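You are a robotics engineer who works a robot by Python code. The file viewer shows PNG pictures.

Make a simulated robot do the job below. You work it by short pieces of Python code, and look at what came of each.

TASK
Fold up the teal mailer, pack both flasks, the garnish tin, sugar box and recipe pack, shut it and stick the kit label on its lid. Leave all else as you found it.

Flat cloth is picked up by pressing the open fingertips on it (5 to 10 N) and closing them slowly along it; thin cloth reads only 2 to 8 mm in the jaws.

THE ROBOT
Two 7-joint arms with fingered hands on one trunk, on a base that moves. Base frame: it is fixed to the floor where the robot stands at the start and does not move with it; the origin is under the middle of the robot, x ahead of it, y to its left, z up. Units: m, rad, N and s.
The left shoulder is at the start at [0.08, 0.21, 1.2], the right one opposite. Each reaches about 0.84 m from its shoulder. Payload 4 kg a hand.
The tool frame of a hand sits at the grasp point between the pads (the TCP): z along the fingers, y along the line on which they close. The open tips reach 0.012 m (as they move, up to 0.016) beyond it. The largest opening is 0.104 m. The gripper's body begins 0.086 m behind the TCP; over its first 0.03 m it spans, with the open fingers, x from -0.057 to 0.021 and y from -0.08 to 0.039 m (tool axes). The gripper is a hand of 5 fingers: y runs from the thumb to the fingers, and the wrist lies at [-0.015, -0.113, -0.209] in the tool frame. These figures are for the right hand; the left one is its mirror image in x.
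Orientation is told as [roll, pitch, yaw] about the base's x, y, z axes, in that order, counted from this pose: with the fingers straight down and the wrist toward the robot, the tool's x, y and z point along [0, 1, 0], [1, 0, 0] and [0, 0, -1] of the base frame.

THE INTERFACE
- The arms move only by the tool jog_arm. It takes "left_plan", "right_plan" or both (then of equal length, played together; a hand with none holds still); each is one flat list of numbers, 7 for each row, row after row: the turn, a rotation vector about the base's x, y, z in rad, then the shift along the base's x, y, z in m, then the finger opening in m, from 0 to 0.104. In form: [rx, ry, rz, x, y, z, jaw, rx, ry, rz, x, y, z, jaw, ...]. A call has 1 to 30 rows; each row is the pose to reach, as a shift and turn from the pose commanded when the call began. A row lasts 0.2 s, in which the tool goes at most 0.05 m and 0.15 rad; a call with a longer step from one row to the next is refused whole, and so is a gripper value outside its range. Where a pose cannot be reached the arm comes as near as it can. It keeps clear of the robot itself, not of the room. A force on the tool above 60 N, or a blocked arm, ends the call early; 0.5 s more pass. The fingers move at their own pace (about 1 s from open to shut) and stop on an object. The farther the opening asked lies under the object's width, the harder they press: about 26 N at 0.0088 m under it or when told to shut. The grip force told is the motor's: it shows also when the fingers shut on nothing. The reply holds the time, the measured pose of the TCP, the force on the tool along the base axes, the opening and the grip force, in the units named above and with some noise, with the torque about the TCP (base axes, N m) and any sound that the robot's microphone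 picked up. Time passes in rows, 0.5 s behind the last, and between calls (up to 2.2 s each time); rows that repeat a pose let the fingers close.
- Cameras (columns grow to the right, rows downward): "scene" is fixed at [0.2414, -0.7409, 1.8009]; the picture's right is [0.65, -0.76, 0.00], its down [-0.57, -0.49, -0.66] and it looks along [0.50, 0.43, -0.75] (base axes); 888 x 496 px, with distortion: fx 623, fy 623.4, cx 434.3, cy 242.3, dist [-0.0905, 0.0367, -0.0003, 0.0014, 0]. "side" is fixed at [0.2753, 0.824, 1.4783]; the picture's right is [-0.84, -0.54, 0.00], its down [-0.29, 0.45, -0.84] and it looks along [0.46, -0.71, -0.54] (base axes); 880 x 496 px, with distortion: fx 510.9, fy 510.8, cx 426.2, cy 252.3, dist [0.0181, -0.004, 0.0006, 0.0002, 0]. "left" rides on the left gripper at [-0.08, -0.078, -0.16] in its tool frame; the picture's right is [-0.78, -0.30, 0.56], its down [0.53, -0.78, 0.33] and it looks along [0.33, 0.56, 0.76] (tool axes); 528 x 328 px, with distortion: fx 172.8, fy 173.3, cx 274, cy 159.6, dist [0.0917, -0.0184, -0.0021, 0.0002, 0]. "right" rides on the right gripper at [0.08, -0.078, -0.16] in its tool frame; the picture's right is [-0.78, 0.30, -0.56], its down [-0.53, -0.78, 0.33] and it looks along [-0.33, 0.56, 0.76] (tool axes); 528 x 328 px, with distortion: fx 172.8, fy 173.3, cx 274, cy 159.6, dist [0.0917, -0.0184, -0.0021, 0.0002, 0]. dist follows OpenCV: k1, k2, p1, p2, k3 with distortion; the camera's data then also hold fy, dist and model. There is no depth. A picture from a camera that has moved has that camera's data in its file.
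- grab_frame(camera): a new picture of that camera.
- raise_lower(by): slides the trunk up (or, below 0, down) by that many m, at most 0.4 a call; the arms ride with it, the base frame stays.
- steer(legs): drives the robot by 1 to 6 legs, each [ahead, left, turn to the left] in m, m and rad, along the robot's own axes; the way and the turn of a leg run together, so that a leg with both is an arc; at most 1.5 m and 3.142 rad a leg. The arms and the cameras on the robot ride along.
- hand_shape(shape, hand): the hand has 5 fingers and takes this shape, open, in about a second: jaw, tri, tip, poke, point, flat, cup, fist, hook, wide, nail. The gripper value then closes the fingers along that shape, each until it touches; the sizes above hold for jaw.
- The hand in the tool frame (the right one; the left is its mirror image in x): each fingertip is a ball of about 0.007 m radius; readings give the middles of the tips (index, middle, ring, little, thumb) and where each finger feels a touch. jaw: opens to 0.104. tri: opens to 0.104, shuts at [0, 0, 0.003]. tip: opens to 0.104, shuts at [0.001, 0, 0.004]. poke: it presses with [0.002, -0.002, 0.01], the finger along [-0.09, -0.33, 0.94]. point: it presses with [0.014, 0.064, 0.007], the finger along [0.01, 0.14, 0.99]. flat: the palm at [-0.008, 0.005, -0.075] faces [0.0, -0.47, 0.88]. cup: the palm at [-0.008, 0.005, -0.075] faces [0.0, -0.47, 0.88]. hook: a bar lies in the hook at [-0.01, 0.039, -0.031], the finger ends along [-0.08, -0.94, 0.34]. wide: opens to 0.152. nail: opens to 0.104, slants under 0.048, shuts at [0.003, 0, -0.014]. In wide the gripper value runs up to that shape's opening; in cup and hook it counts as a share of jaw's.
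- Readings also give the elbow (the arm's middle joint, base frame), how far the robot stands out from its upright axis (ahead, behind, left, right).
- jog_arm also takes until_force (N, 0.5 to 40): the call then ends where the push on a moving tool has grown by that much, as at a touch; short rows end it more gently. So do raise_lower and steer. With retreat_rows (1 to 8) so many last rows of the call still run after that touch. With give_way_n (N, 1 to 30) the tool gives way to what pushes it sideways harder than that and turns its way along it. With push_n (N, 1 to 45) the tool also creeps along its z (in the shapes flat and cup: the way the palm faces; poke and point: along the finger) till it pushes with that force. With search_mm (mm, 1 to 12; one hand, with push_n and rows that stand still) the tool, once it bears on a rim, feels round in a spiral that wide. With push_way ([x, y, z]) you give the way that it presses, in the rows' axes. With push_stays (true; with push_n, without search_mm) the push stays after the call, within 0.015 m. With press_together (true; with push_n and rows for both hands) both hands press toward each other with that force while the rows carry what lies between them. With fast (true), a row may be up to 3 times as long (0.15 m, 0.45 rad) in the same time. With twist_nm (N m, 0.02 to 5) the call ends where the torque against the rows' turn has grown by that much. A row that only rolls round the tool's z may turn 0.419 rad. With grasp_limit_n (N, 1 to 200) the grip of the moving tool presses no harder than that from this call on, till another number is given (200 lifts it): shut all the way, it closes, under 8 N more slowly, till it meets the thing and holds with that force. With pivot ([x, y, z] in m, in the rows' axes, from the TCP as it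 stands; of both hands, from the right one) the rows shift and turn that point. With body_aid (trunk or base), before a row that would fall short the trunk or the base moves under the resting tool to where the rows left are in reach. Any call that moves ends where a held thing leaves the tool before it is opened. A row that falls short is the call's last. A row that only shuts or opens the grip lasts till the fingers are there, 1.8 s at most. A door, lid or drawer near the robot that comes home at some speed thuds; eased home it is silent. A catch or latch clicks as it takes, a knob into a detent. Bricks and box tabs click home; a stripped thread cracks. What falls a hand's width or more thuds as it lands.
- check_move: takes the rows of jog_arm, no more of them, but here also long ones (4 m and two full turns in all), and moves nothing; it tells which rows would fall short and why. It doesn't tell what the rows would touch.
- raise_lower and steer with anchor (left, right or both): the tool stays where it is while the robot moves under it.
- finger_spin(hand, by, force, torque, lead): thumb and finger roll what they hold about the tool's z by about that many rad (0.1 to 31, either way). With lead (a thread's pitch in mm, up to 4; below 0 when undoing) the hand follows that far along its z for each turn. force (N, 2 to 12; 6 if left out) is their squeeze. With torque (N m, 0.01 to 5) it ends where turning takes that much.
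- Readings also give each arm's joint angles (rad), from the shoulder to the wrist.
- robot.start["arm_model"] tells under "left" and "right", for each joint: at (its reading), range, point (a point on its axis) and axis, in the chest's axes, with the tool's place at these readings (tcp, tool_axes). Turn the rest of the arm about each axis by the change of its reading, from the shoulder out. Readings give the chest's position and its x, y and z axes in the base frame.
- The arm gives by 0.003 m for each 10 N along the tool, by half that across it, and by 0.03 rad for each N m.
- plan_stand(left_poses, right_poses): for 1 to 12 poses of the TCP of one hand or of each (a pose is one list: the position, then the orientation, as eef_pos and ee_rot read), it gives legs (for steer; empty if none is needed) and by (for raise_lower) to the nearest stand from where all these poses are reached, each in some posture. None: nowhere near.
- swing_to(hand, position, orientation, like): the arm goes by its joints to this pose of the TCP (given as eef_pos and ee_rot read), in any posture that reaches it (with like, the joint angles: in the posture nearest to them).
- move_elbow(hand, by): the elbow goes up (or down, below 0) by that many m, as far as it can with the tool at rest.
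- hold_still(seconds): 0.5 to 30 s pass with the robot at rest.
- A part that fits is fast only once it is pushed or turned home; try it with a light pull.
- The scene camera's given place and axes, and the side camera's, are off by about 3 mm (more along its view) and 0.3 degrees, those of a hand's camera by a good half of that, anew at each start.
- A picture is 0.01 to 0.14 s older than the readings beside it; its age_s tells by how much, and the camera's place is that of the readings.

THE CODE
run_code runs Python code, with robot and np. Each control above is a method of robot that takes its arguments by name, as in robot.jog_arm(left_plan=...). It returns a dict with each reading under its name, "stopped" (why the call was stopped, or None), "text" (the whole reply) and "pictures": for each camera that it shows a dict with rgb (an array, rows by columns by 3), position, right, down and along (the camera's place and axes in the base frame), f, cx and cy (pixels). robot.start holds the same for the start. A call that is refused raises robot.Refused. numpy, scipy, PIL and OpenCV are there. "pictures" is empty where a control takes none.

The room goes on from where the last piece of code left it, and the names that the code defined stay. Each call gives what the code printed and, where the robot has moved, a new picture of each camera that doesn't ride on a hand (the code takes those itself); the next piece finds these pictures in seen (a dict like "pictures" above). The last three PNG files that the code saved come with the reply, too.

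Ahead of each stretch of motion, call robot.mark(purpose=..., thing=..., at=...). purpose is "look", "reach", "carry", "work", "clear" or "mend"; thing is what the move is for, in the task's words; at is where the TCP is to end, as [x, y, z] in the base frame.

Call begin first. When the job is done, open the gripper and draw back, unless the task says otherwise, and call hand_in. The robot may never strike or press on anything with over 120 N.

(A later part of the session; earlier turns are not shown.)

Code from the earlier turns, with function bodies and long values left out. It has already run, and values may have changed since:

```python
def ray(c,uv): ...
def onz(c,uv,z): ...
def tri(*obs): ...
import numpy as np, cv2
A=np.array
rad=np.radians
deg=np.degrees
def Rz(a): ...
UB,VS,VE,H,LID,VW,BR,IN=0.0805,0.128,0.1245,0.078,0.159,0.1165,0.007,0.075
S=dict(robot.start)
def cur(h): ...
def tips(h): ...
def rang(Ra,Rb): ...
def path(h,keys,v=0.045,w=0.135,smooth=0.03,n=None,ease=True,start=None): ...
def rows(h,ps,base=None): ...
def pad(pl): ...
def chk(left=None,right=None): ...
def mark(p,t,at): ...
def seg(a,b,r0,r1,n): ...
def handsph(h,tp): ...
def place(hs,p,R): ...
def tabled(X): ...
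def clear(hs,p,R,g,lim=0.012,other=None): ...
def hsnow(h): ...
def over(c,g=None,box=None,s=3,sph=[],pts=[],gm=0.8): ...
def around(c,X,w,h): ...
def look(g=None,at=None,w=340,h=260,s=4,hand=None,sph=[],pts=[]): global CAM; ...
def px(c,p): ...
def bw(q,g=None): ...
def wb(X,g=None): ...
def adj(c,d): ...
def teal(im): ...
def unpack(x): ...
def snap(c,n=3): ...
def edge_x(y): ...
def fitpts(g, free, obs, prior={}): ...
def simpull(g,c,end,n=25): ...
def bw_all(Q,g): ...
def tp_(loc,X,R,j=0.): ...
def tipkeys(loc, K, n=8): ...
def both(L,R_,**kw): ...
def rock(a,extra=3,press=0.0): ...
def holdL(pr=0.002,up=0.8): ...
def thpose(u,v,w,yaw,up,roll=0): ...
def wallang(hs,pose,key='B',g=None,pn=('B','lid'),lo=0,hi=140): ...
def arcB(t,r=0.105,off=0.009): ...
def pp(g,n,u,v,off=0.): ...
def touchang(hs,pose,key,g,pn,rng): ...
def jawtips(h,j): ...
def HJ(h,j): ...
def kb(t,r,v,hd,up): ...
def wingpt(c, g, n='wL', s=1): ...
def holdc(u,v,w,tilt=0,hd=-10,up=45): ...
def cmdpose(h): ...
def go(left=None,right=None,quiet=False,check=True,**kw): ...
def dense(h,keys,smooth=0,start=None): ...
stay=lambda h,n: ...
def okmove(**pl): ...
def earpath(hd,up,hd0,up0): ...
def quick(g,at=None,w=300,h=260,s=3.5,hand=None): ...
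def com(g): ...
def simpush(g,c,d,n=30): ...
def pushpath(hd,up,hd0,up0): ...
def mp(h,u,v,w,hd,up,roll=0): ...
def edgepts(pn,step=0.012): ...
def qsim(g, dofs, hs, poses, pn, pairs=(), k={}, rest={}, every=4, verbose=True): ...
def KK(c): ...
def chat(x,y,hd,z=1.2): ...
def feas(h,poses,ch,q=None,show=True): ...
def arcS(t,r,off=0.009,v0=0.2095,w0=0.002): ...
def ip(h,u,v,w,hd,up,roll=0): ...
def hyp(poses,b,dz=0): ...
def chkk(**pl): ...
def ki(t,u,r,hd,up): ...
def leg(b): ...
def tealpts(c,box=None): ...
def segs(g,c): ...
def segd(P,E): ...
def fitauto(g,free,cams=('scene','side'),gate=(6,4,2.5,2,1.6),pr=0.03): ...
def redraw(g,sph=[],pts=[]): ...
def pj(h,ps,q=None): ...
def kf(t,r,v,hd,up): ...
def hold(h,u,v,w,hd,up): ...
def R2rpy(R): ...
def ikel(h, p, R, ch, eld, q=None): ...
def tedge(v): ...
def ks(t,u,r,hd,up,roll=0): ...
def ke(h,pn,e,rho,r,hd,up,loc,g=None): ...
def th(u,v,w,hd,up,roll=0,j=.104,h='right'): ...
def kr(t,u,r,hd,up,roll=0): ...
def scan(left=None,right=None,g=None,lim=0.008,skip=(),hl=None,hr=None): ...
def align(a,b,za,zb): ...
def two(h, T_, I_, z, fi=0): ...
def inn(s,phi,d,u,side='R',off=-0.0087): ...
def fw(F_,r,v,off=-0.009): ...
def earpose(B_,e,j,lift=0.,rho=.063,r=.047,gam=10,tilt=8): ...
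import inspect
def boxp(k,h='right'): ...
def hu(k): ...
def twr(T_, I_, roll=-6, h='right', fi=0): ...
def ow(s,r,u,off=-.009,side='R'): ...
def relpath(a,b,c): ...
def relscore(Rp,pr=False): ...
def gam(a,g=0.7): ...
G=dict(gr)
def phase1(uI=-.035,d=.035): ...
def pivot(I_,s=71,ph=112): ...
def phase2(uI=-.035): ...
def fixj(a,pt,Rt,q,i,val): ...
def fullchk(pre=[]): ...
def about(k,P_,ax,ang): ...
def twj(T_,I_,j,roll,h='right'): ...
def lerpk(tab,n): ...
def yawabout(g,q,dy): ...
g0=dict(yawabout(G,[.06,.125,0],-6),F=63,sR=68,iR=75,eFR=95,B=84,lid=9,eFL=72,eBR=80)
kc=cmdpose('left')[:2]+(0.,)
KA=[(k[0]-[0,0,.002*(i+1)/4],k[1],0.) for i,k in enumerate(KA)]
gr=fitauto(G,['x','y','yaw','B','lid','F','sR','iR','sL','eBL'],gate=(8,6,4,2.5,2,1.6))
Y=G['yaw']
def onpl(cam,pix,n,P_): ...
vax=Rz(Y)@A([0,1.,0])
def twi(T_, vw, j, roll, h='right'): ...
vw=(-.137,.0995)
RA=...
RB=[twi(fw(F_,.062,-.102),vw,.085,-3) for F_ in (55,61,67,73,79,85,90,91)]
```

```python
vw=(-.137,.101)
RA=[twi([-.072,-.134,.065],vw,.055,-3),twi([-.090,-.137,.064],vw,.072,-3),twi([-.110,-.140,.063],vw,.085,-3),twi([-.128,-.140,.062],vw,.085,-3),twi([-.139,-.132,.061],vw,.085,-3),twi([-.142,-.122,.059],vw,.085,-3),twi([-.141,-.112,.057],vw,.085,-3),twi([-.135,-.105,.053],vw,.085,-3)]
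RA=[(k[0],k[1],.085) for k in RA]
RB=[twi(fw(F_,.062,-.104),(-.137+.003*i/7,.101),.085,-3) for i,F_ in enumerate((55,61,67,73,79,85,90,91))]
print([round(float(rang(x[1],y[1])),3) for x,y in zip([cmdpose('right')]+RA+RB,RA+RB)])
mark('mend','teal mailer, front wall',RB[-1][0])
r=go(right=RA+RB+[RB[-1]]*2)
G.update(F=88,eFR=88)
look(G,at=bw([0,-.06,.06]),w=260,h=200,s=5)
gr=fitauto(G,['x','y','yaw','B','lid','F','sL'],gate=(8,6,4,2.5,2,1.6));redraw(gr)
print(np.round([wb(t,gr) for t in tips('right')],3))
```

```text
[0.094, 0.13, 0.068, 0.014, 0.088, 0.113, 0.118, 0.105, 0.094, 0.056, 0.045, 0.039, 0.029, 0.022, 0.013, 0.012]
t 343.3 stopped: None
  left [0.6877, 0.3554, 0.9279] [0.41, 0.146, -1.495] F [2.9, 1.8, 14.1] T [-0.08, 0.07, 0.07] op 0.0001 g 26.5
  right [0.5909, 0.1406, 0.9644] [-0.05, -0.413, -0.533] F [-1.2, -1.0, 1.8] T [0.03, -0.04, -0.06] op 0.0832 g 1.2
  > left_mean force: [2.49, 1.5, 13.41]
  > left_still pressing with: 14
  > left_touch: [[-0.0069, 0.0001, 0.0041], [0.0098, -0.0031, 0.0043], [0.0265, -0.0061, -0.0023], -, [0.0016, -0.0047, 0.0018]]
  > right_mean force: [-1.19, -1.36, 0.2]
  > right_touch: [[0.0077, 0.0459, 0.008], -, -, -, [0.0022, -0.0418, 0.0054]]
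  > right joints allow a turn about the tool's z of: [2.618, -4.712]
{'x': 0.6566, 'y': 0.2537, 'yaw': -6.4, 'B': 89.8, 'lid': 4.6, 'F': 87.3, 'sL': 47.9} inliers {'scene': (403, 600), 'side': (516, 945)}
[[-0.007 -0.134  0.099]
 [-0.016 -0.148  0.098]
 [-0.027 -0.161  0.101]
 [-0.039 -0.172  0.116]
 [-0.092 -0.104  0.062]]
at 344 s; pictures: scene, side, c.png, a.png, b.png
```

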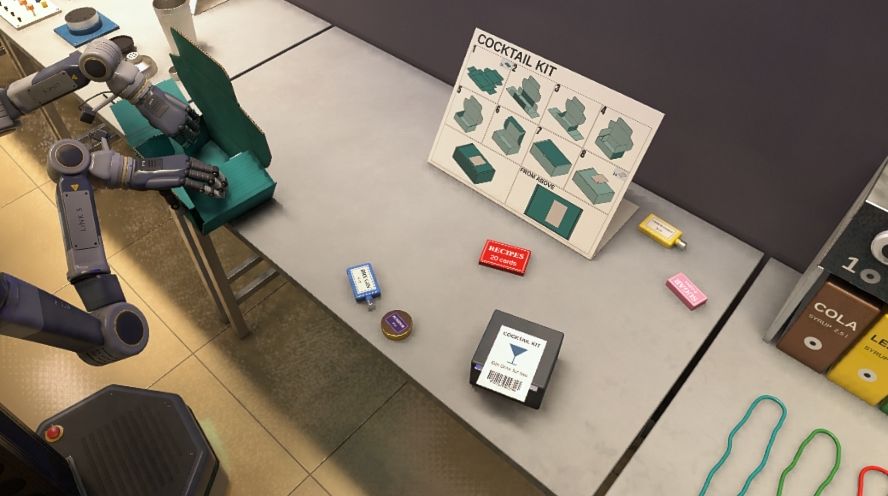

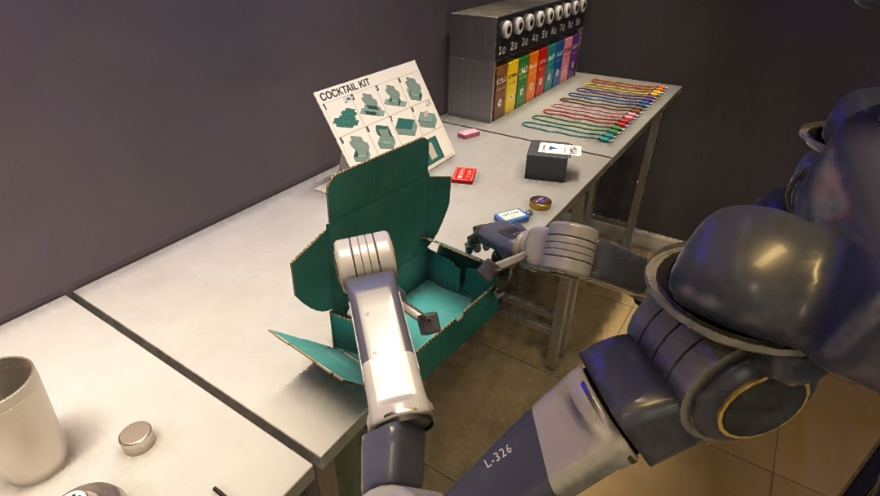

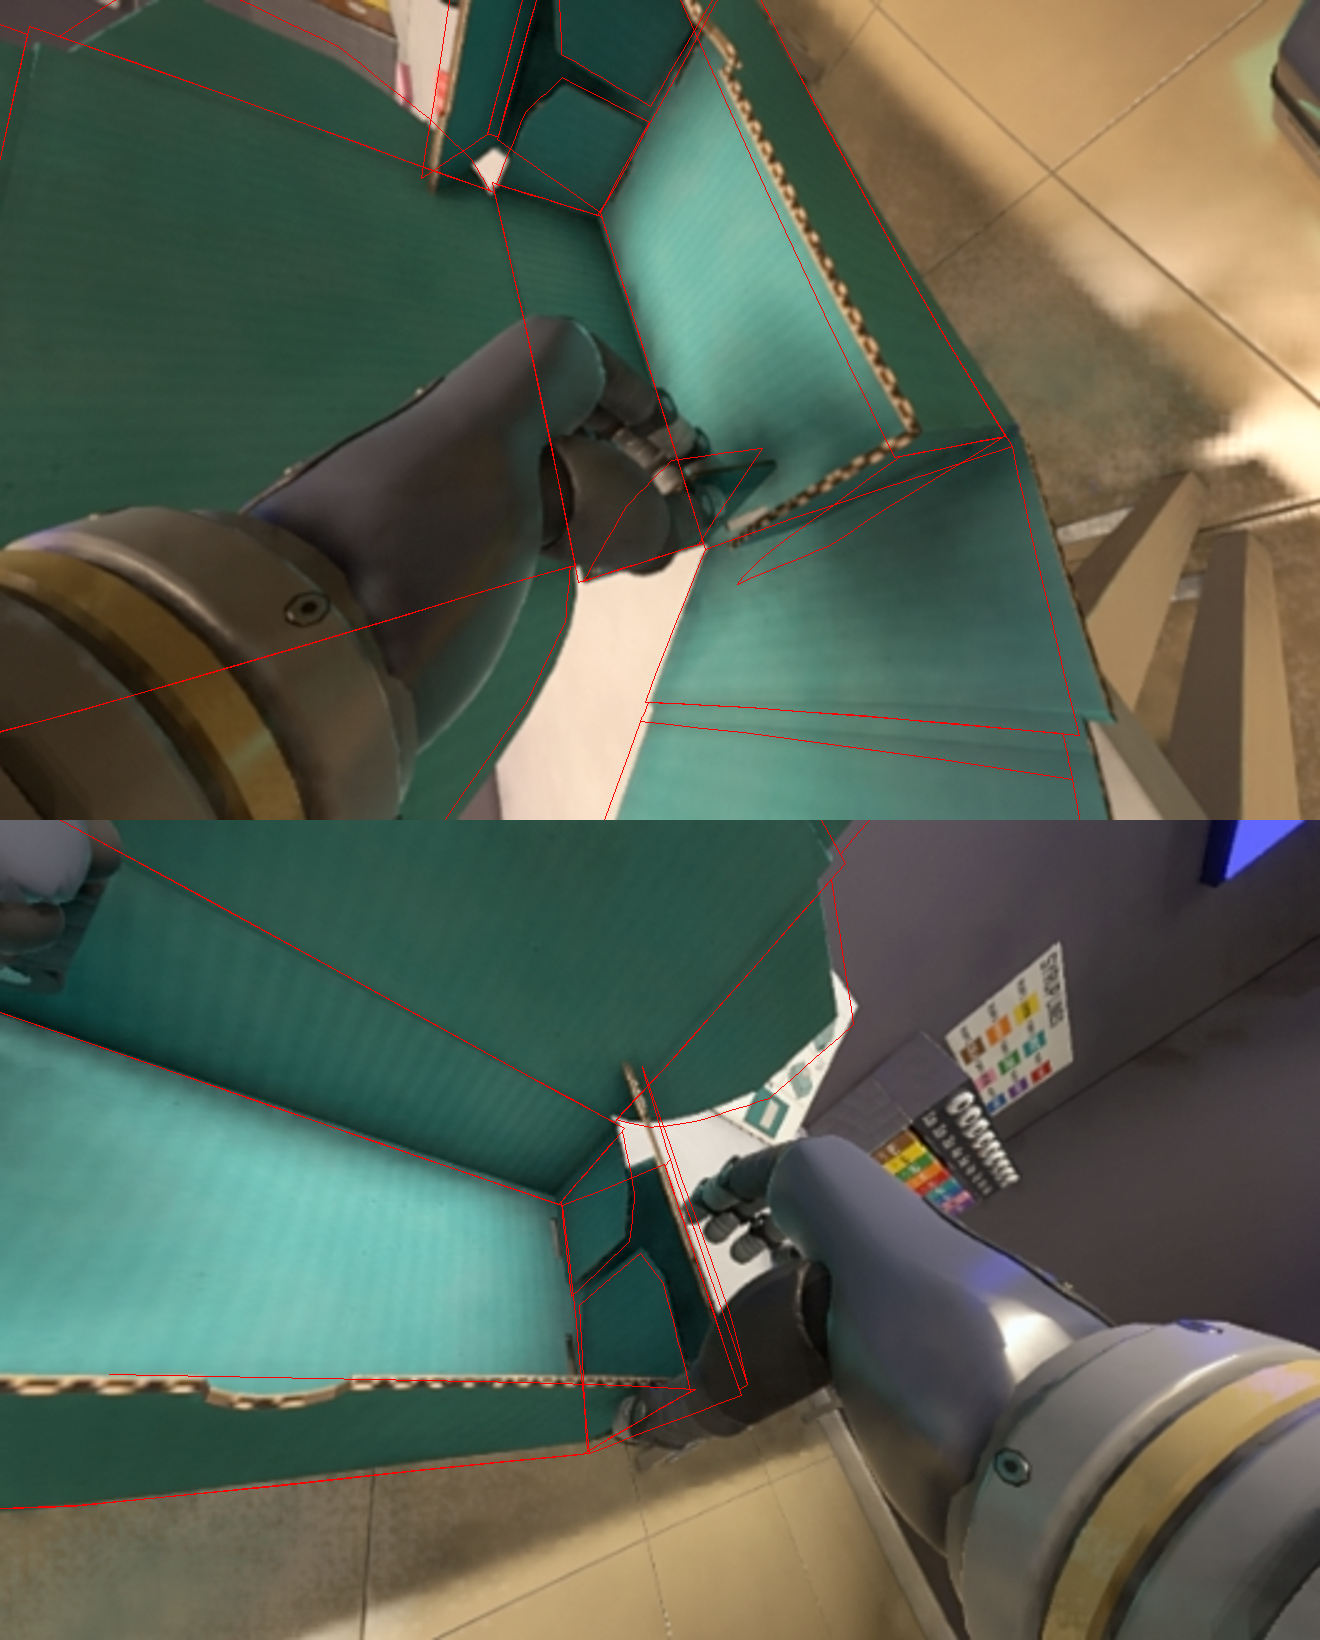

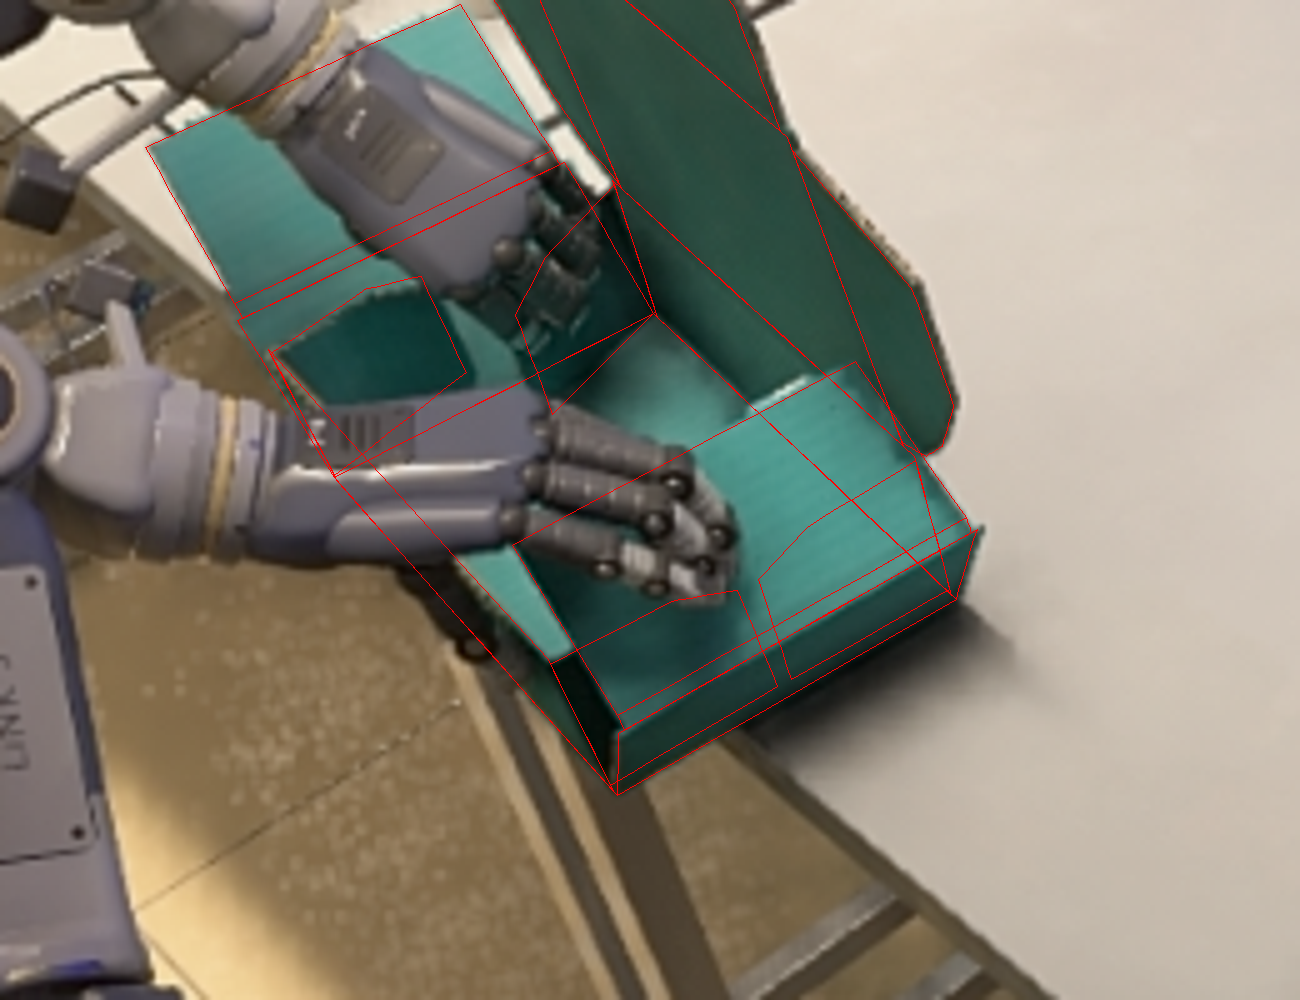

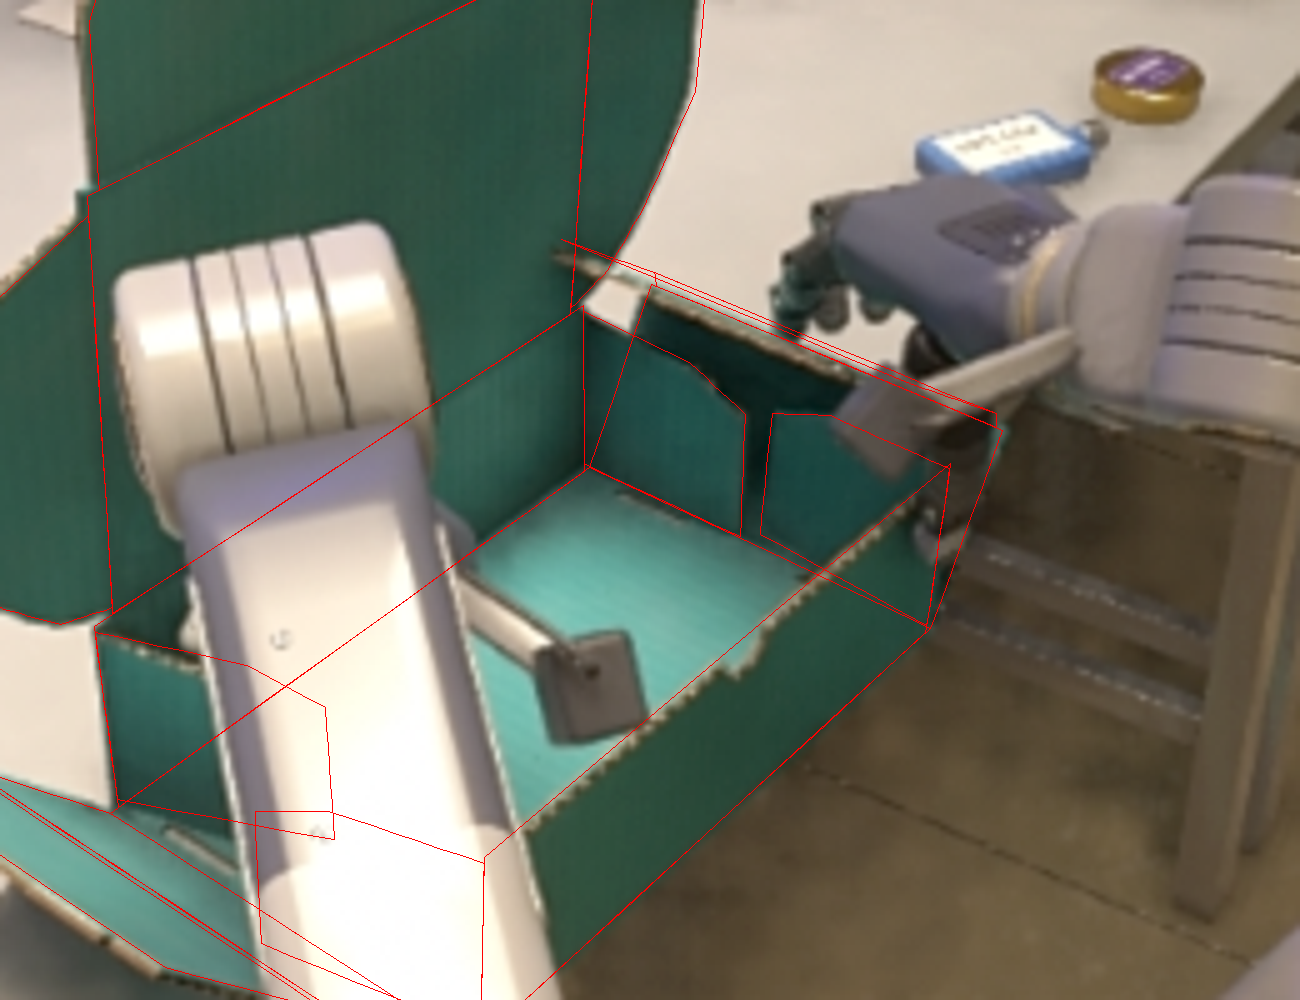

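```python
G.update({k:gr[k] for k in('x','y','yaw','B','lid','F','sL')});G['x']+=.0005;Y=G['yaw']
def inn2(s,phi,m,u,sg=-1,off=.0087):
    dr=lambda a_:A([-np.cos(rad(a_)),np.sin(rad(a_))]);a1=min(phi,90)
    P_=A([-VS,0])+H*dr(s)+BR*dr(s+a1)+(m-BR)*dr(s+phi)+off*A([-np.sin(rad(s+phi)),-np.cos(rad(s+phi))])
    return A([u,-sg*P_[0],P_[1]])
print(inn2(60,86,.045,0),inn2(70,105,.045,0))
Tf=[-.0895,-.104,.062]
RA=[twi(Tf,vw_,.085,xw) for vw_,xw in (((-.131,.098),-4),((-.126,.095),-5),((-.121,.0915),-6),((-.116,.088),-7),((-.113,.085),-7),((-.112,.0835),-7))]
Ip=A(boxp(RA[-1])[0]);print(Ip)
def sph(hd,up,j,I_=None,xw=-7):
    I_=Ip if I_ is None else I_;d=A([np.cos(rad(up))*np.cos(rad(hd)),np.cos(rad(up))*np.sin(rad(hd)),np.sin(rad(up))])
    return twj(I_-d*.1,I_,j,xw)
RPv=[sph(*x) for x in ((-2,12,.091),(3,11,.098),(10,11,.102),(17,11,.102),(24,12,.102),(31,13,.102),(38,15,.102),(45,18,.097),(52,21,.091),(59,24,.085),(66,28,.078),(73,32,.071),(80,36,.064),(86,40,.057),(90,43,.051))]
gm=dict(G,sR=68,iR=112,F=86,eFR=89,eBR=89)
for k in RA+RPv:print(boxp(k)[4],hu(k),clear(HJ('right',k[2]),k[0],k[1],gm,.007,other=place(hsnow('left'),*cur('left'))))
print(okmove(right=RA+RPv),[round(float(rang(x[1],y[1])),3) for x,y in zip([cmdpose('right')]+RA+RPv,RA+RPv)])
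```

```text
[ 0.     -0.1346  0.0999] [ 0.     -0.111   0.0877]
[ 0.008 -0.112  0.084]
[-0.089, -0.104, 0.062] {'hd': -20, 'up': 22, 'xw': -4, 'j': 0.085} F-thT:-4
[-0.09, -0.104, 0.062] {'hd': -17, 'up': 20, 'xw': -5, 'j': 0.085} F-thT:-4
[-0.089, -0.104, 0.062] {'hd': -14, 'up': 18, 'xw': -6, 'j': 0.085} F-thT:-4 iR-idxT:5
[-0.09, -0.104, 0.062] {'hd': -11, 'up': 16, 'xw': -7, 'j': 0.085} F-thT:-4 iR-idxT:1
[-0.089, -0.104, 0.062] {'hd': -9, 'up': 14, 'xw': -7, 'j': 0.085} F-thT:-4 iR-idxT:-2
[-0.089, -0.104, 0.062] {'hd': -8, 'up': 13, 'xw': -7, 'j': 0.085} F-thT:-4 bR-ringT:7 iR-idxT:-3
[-0.096, -0.108, 0.062] {'hd': -5, 'up': 13, 'xw': -7, 'j': 0.091} F-thT:2 iR-idxT:-3
[-0.103, -0.118, 0.062] {'hd': 0, 'up': 12, 'xw': -7, 'j': 0.098} iR-idxT:-3
[-0.105, -0.132, 0.062] {'hd': 7, 'up': 12, 'xw': -7, 'j': 0.102} bR-ringT:7 iR-idxT:-3
[-0.102, -0.146, 0.062] {'hd': 14, 'up': 12, 'xw': -7, 'j': 0.102} iR-idxT:-3
[-0.097, -0.159, 0.06] {'hd': 21, 'up': 13, 'xw': -7, 'j': 0.102} iR-idxT:-3
[-0.09, -0.171, 0.058] {'hd': 28, 'up': 14, 'xw': -7, 'j': 0.102} iR-idxT:-3
[-0.081, -0.182, 0.054] {'hd': 35, 'up': 16, 'xw': -7, 'j': 0.102} iR-idxT:-3
[-0.067, -0.187, 0.049] {'hd': 42, 'up': 19, 'xw': -7, 'j': 0.097} iR-idxT:-3
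[-0.053, -0.19, 0.046] {'hd': 49, 'up': 22, 'xw': -7, 'j': 0.091} eBR-midT:7 iR-idxT:-3
[-0.039, -0.19, 0.043] {'hd': 55, 'up': 25, 'xw': -7, 'j': 0.085} eBR-midT:7 iR-idxT:-3
[-0.025, -0.187, 0.04] {'hd': 62, 'up': 29, 'xw': -7, 'j': 0.078} eBR-midT:7 iR-idxT:-3
[-0.013, -0.182, 0.038] {'hd': 68, 'up': 33, 'xw': -7, 'j': 0.071} eBR-midT:7 iR-idxT:-3
[-0.003, -0.175, 0.037] {'hd': 75, 'up': 37, 'xw': -7, 'j': 0.064} iR-idxT:-3
[0.004, -0.167, 0.038] {'hd': 80, 'up': 42, 'xw': -7, 'j': 0.057} iR-idxT:-3
[0.008, -0.16, 0.039] {'hd': 83, 'up': 45, 'xw': -7, 'j': 0.051} sR-thT:7 iR-idxT:-3
(True, 'every row is in reach') [0.065, 0.063, 0.065, 0.064, 0.044, 0.019, 0.051, 0.092, 0.126, 0.122, 0.122, 0.123, 0.127, 0.129, 0.128, 0.128, 0.135, 0.131, 0.13, 0.112, 0.077]
at 344 s; pictures: scene, side
```

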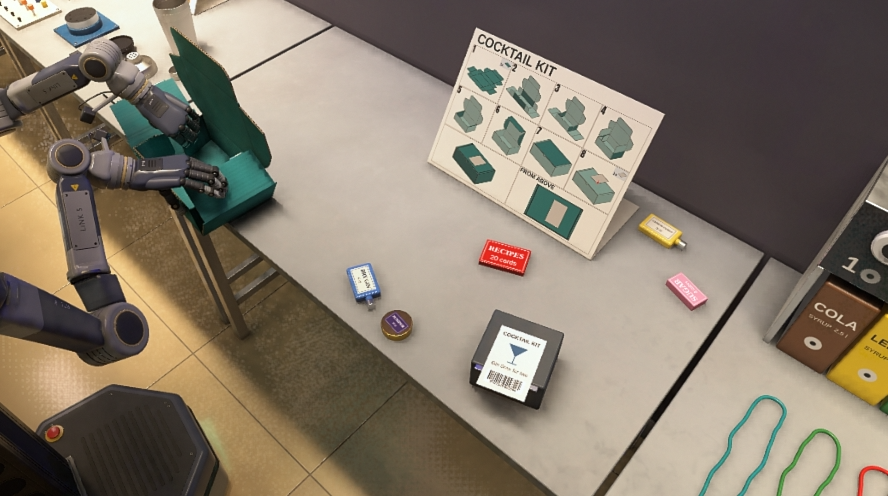

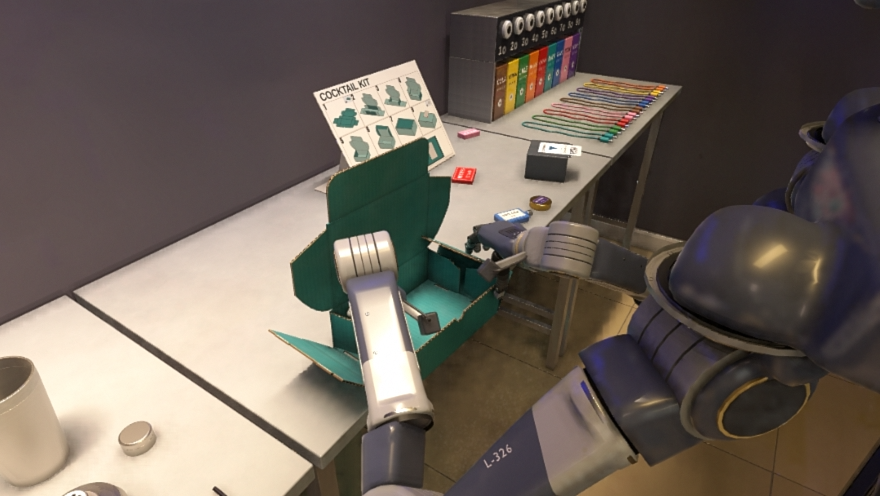

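```python
mark('work','teal mailer, right inner panel',RA[-1][0])
r=go(right=RA+[RA[-1]]*2)
G.update(sR=68,iR=112)
look(G,at=bw([0,-.06,.06]),w=260,h=200,s=5)
gr=fitauto(G,['x','y','yaw','B','lid','F','sL'],gate=(6,4,2.5,2,1.6))
print(np.round([wb(t,gr) for t in tips('right')],3))
```

```text
t 345.5 stopped: None
  left [0.6875, 0.3557, 0.9278] [0.41, 0.146, -1.493] F [2.2, 2.2, 14.3] T [-0.05, 0.03, 0.07] op 0.0001 g 26.2
  right [0.6033, 0.1511, 0.9607] [-0.125, -0.245, -0.257] F [-2.0, -0.6, 3.6] T [-0.04, -0.2, 0.0] op 0.0829 g 0.3
  > left_mean force: [2.46, 2.15, 12.81]
  > left_still pressing with: 14
  > left_touch: [[-0.0066, 0.0006, 0.0036], [0.0099, -0.003, 0.0043], [0.0255, -0.006, -0.0018], -, [0.0005, -0.0051, 0.0021]]
  > right_mean force: [-2.57, -0.6, 3.53]
  > right_touch: [[0.0096, 0.052, 0.0103], -, -, -, [-0.0002, -0.0442, 0.0031]]
  > right joints allow a turn about the tool's z of: [2.793, -4.189]
{'x': 0.6584, 'y': 0.2529, 'yaw': -5.3, 'B': 89.8, 'lid': 7.8, 'F': 84.2, 'sL': 47.8} inliers {'scene': (363, 587), 'side': (580, 1021)}
[[ 0.004 -0.109  0.086]
 [-0.001 -0.125  0.088]
 [-0.008 -0.14   0.092]
 [-0.014 -0.153  0.109]
 [-0.093 -0.1    0.065]]
at 346 s; pictures: scene, side, a.png, b.png, c.png
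```

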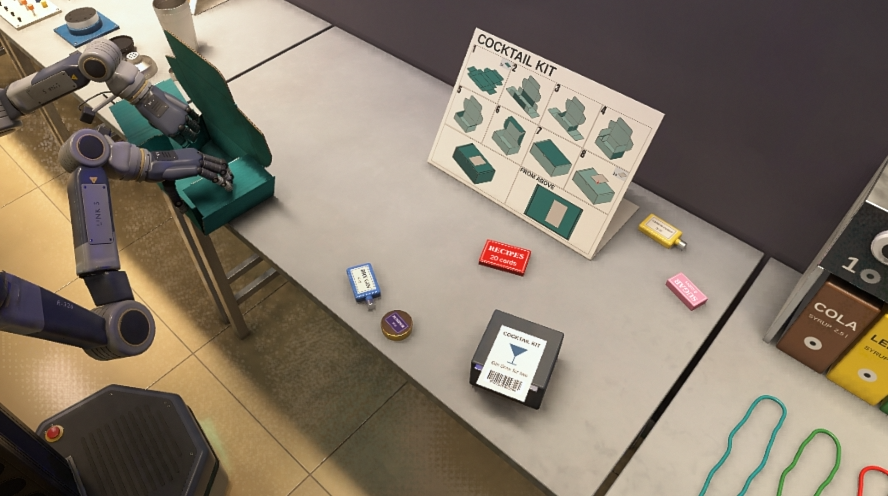

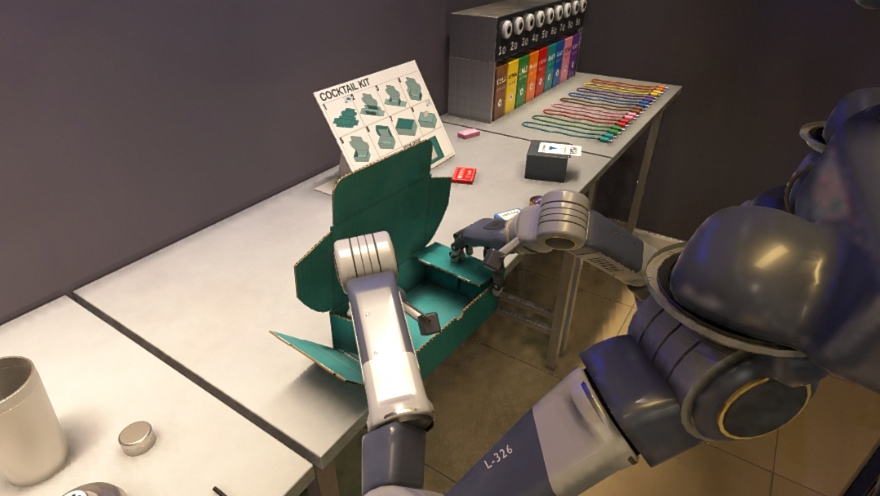

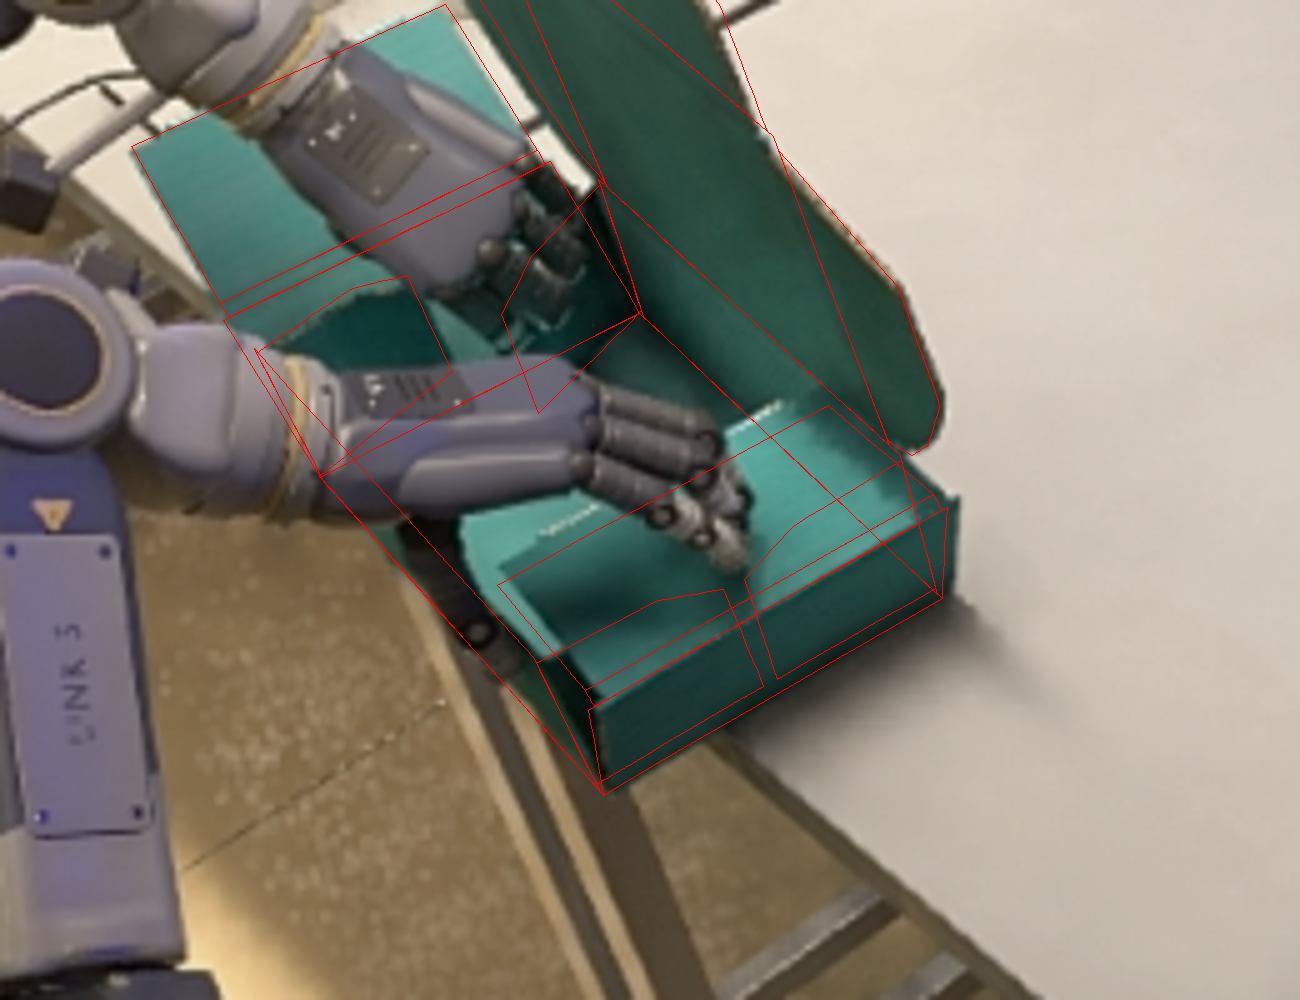

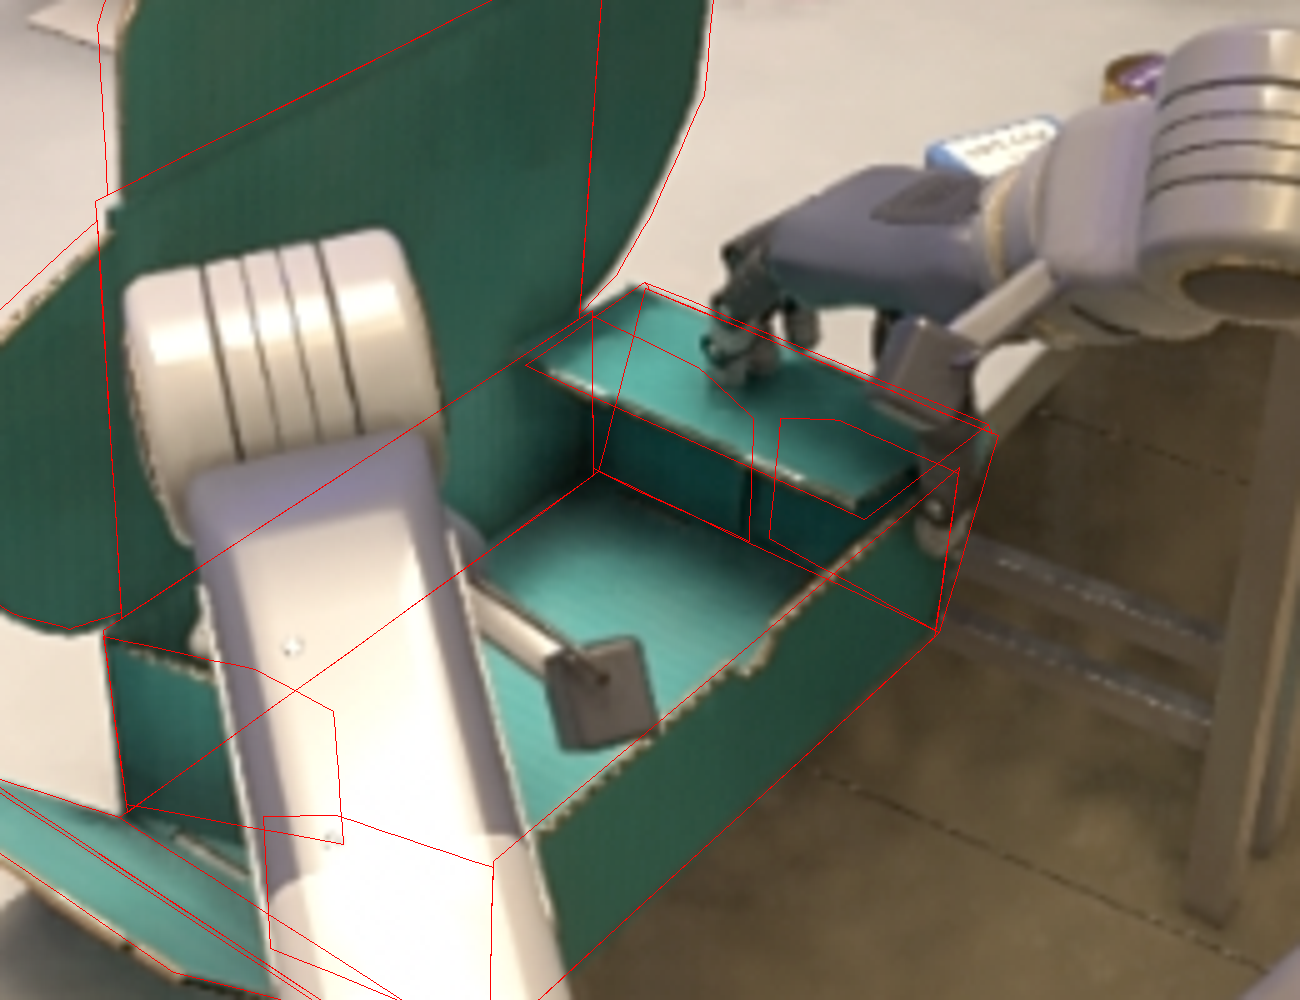

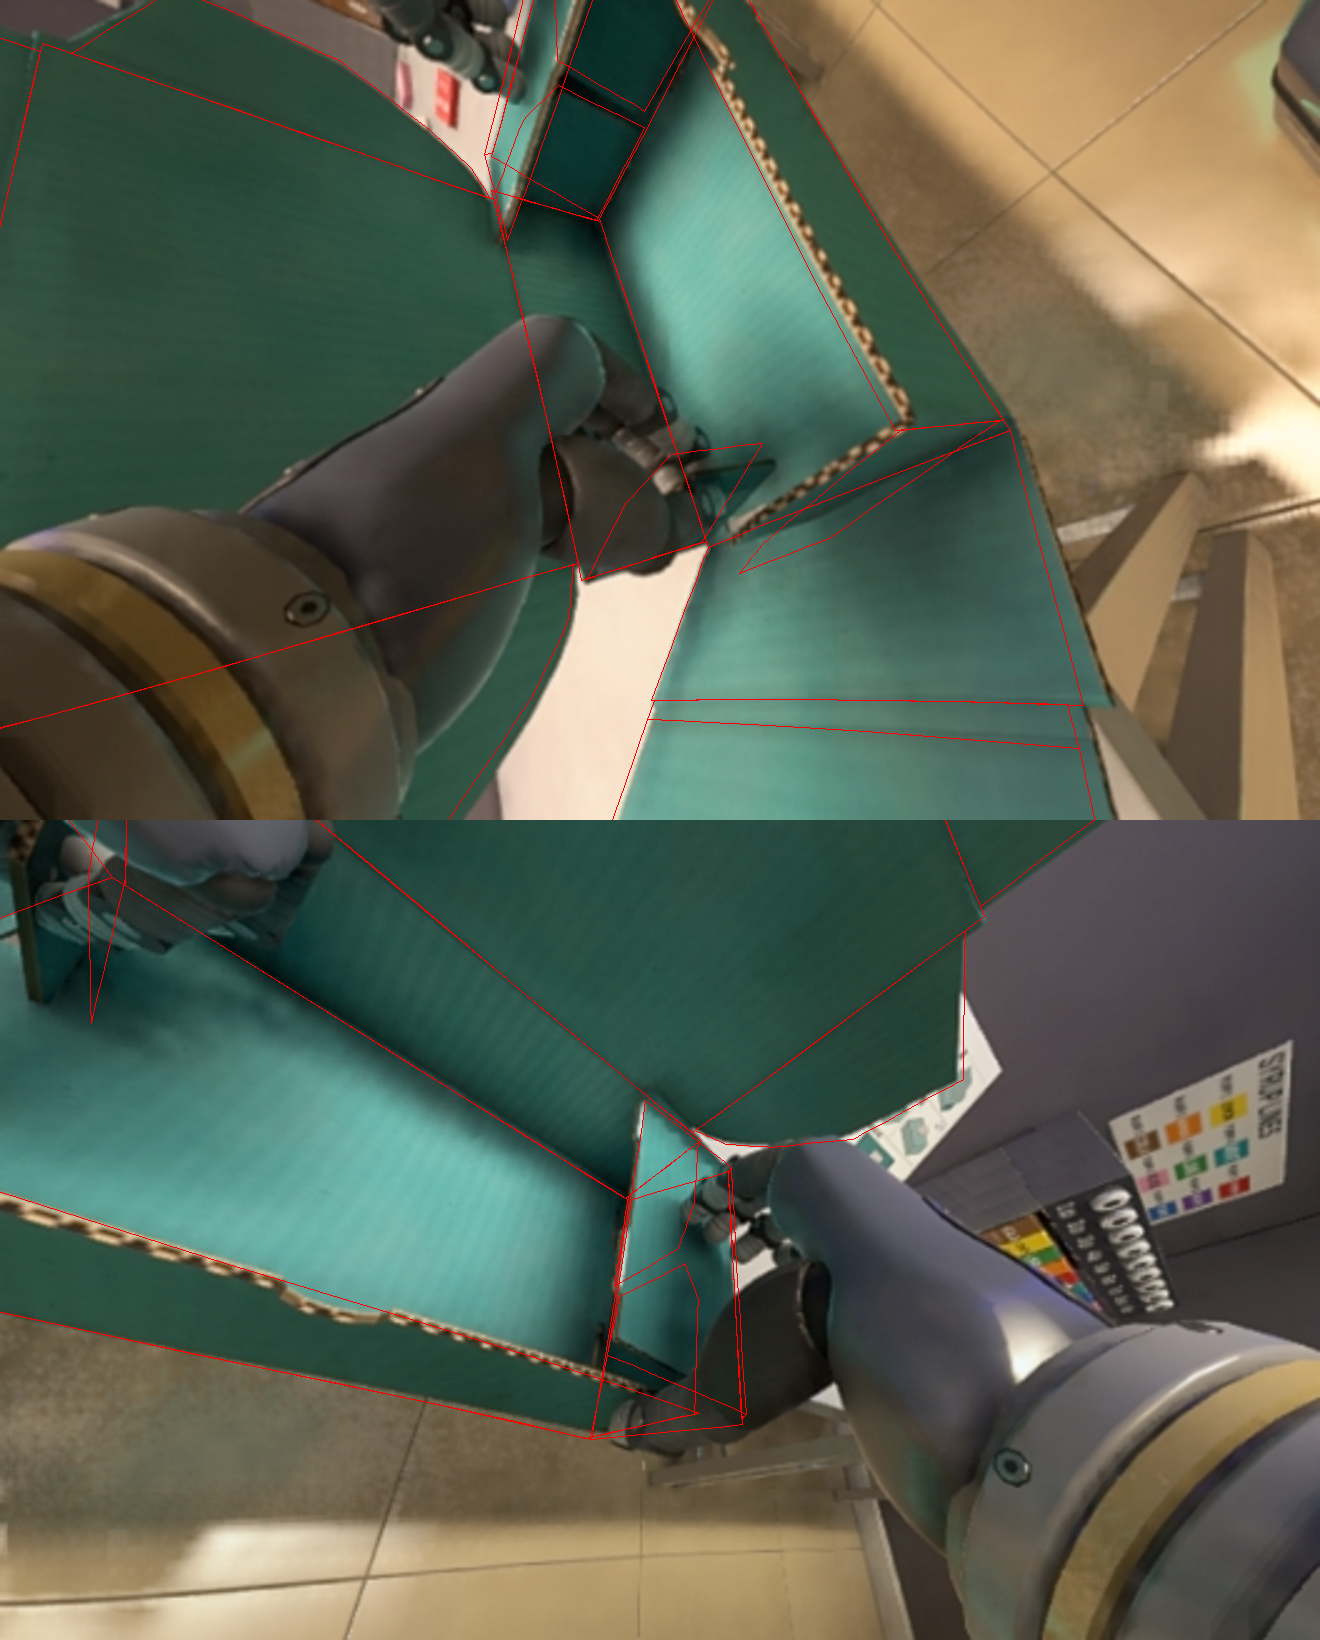

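```python
Iw=bw(Ip);G.update({k:gr[k] for k in('x','y','yaw','B','lid','F','sL')});G['x']+=.0005;G['eBL']=104;Y=G['yaw'];Ip=wb(Iw);print(Ip)
RPv=[sph(*x) for x in ((-3,12,.091),(2,11,.098),(9,11,.102),(16,11,.102),(23,12,.102),(30,13,.102),(37,15,.102),(44,18,.097),(51,21,.091),(58,24,.085),(65,28,.078),(72,32,.071),(79,36,.064),(85,40,.058),(90,43,.053))]
print([round(float(rang(x[1],y[1])),3) for x,y in zip([cmdpose('right')]+RPv,RPv)])
mark('work','teal mailer, right inner panel',RPv[-1][0])
r=go(right=RPv+[RPv[-1]]*2,grasp_limit_n=8)
look(G,at=bw([0,-.06,.06]),w=260,h=200,s=5)
gr=fitauto(G,['x','y','yaw','B','lid','F','sL'],gate=(6,4,2.5,2,1.6))
print(np.round([wb(t,gr) for t in tips('right')],3),S['right_fingertips'])
```

```text
[ 0.004  -0.1114  0.084 ]
[0.056, 0.092, 0.126, 0.122, 0.122, 0.123, 0.127, 0.129, 0.128, 0.128, 0.135, 0.131, 0.13, 0.112, 0.091]
t 349.4 stopped: None
  left [0.6874, 0.355, 0.9278] [0.41, 0.146, -1.493] F [1.9, 1.5, 14.5] T [-0.01, 0.0, 0.04] op 0.0001 g 26.1
  right [0.6527, 0.1126, 0.9445] [-0.172, -0.783, 1.362] F [-0.5, 1.0, 1.8] T [0.04, -0.03, -0.01] op 0.0743 g 4.8
  > left_mean force: [1.3, 2.27, 13.79]
  > left_still pressing with: 14
  > left_touch: [[-0.006, -0.0007, 0.0051], [0.0105, -0.0041, 0.0043], [0.0259, -0.0057, -0.0013], -, [0.0003, -0.0037, 0.0014]]
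  > right_mean force: [-0.19, 0.13, 0.51]
  > right_touch: [[0.0073, 0.0382, 0.0095], -, -, -, -]
  > right joints allow a turn about the tool's z of: [4.014, -1.745]
{'x': 0.6582, 'y': 0.2524, 'yaw': -5.2, 'B': 89.5, 'lid': 8.2, 'F': 82.4, 'sL': 47.9} inliers {'scene': (442, 618), 'side': (614, 1001)}
[[ 0.006 -0.106  0.089]
 [ 0.023 -0.108  0.094]
 [ 0.036 -0.118  0.095]
 [ 0.049 -0.129  0.106]
 [ 0.004 -0.164  0.034]] [[0.0062, 0.0422, 0.004], [-0.0115, 0.0451, 0.0033], [-0.0269, 0.0407, -0.0003], [-0.0425, 0.0417, -0.0123], [0.0005, -0.0381, 0.0037]]
at 350 s; pictures: scene, side, a.png, b.png, c.png
```

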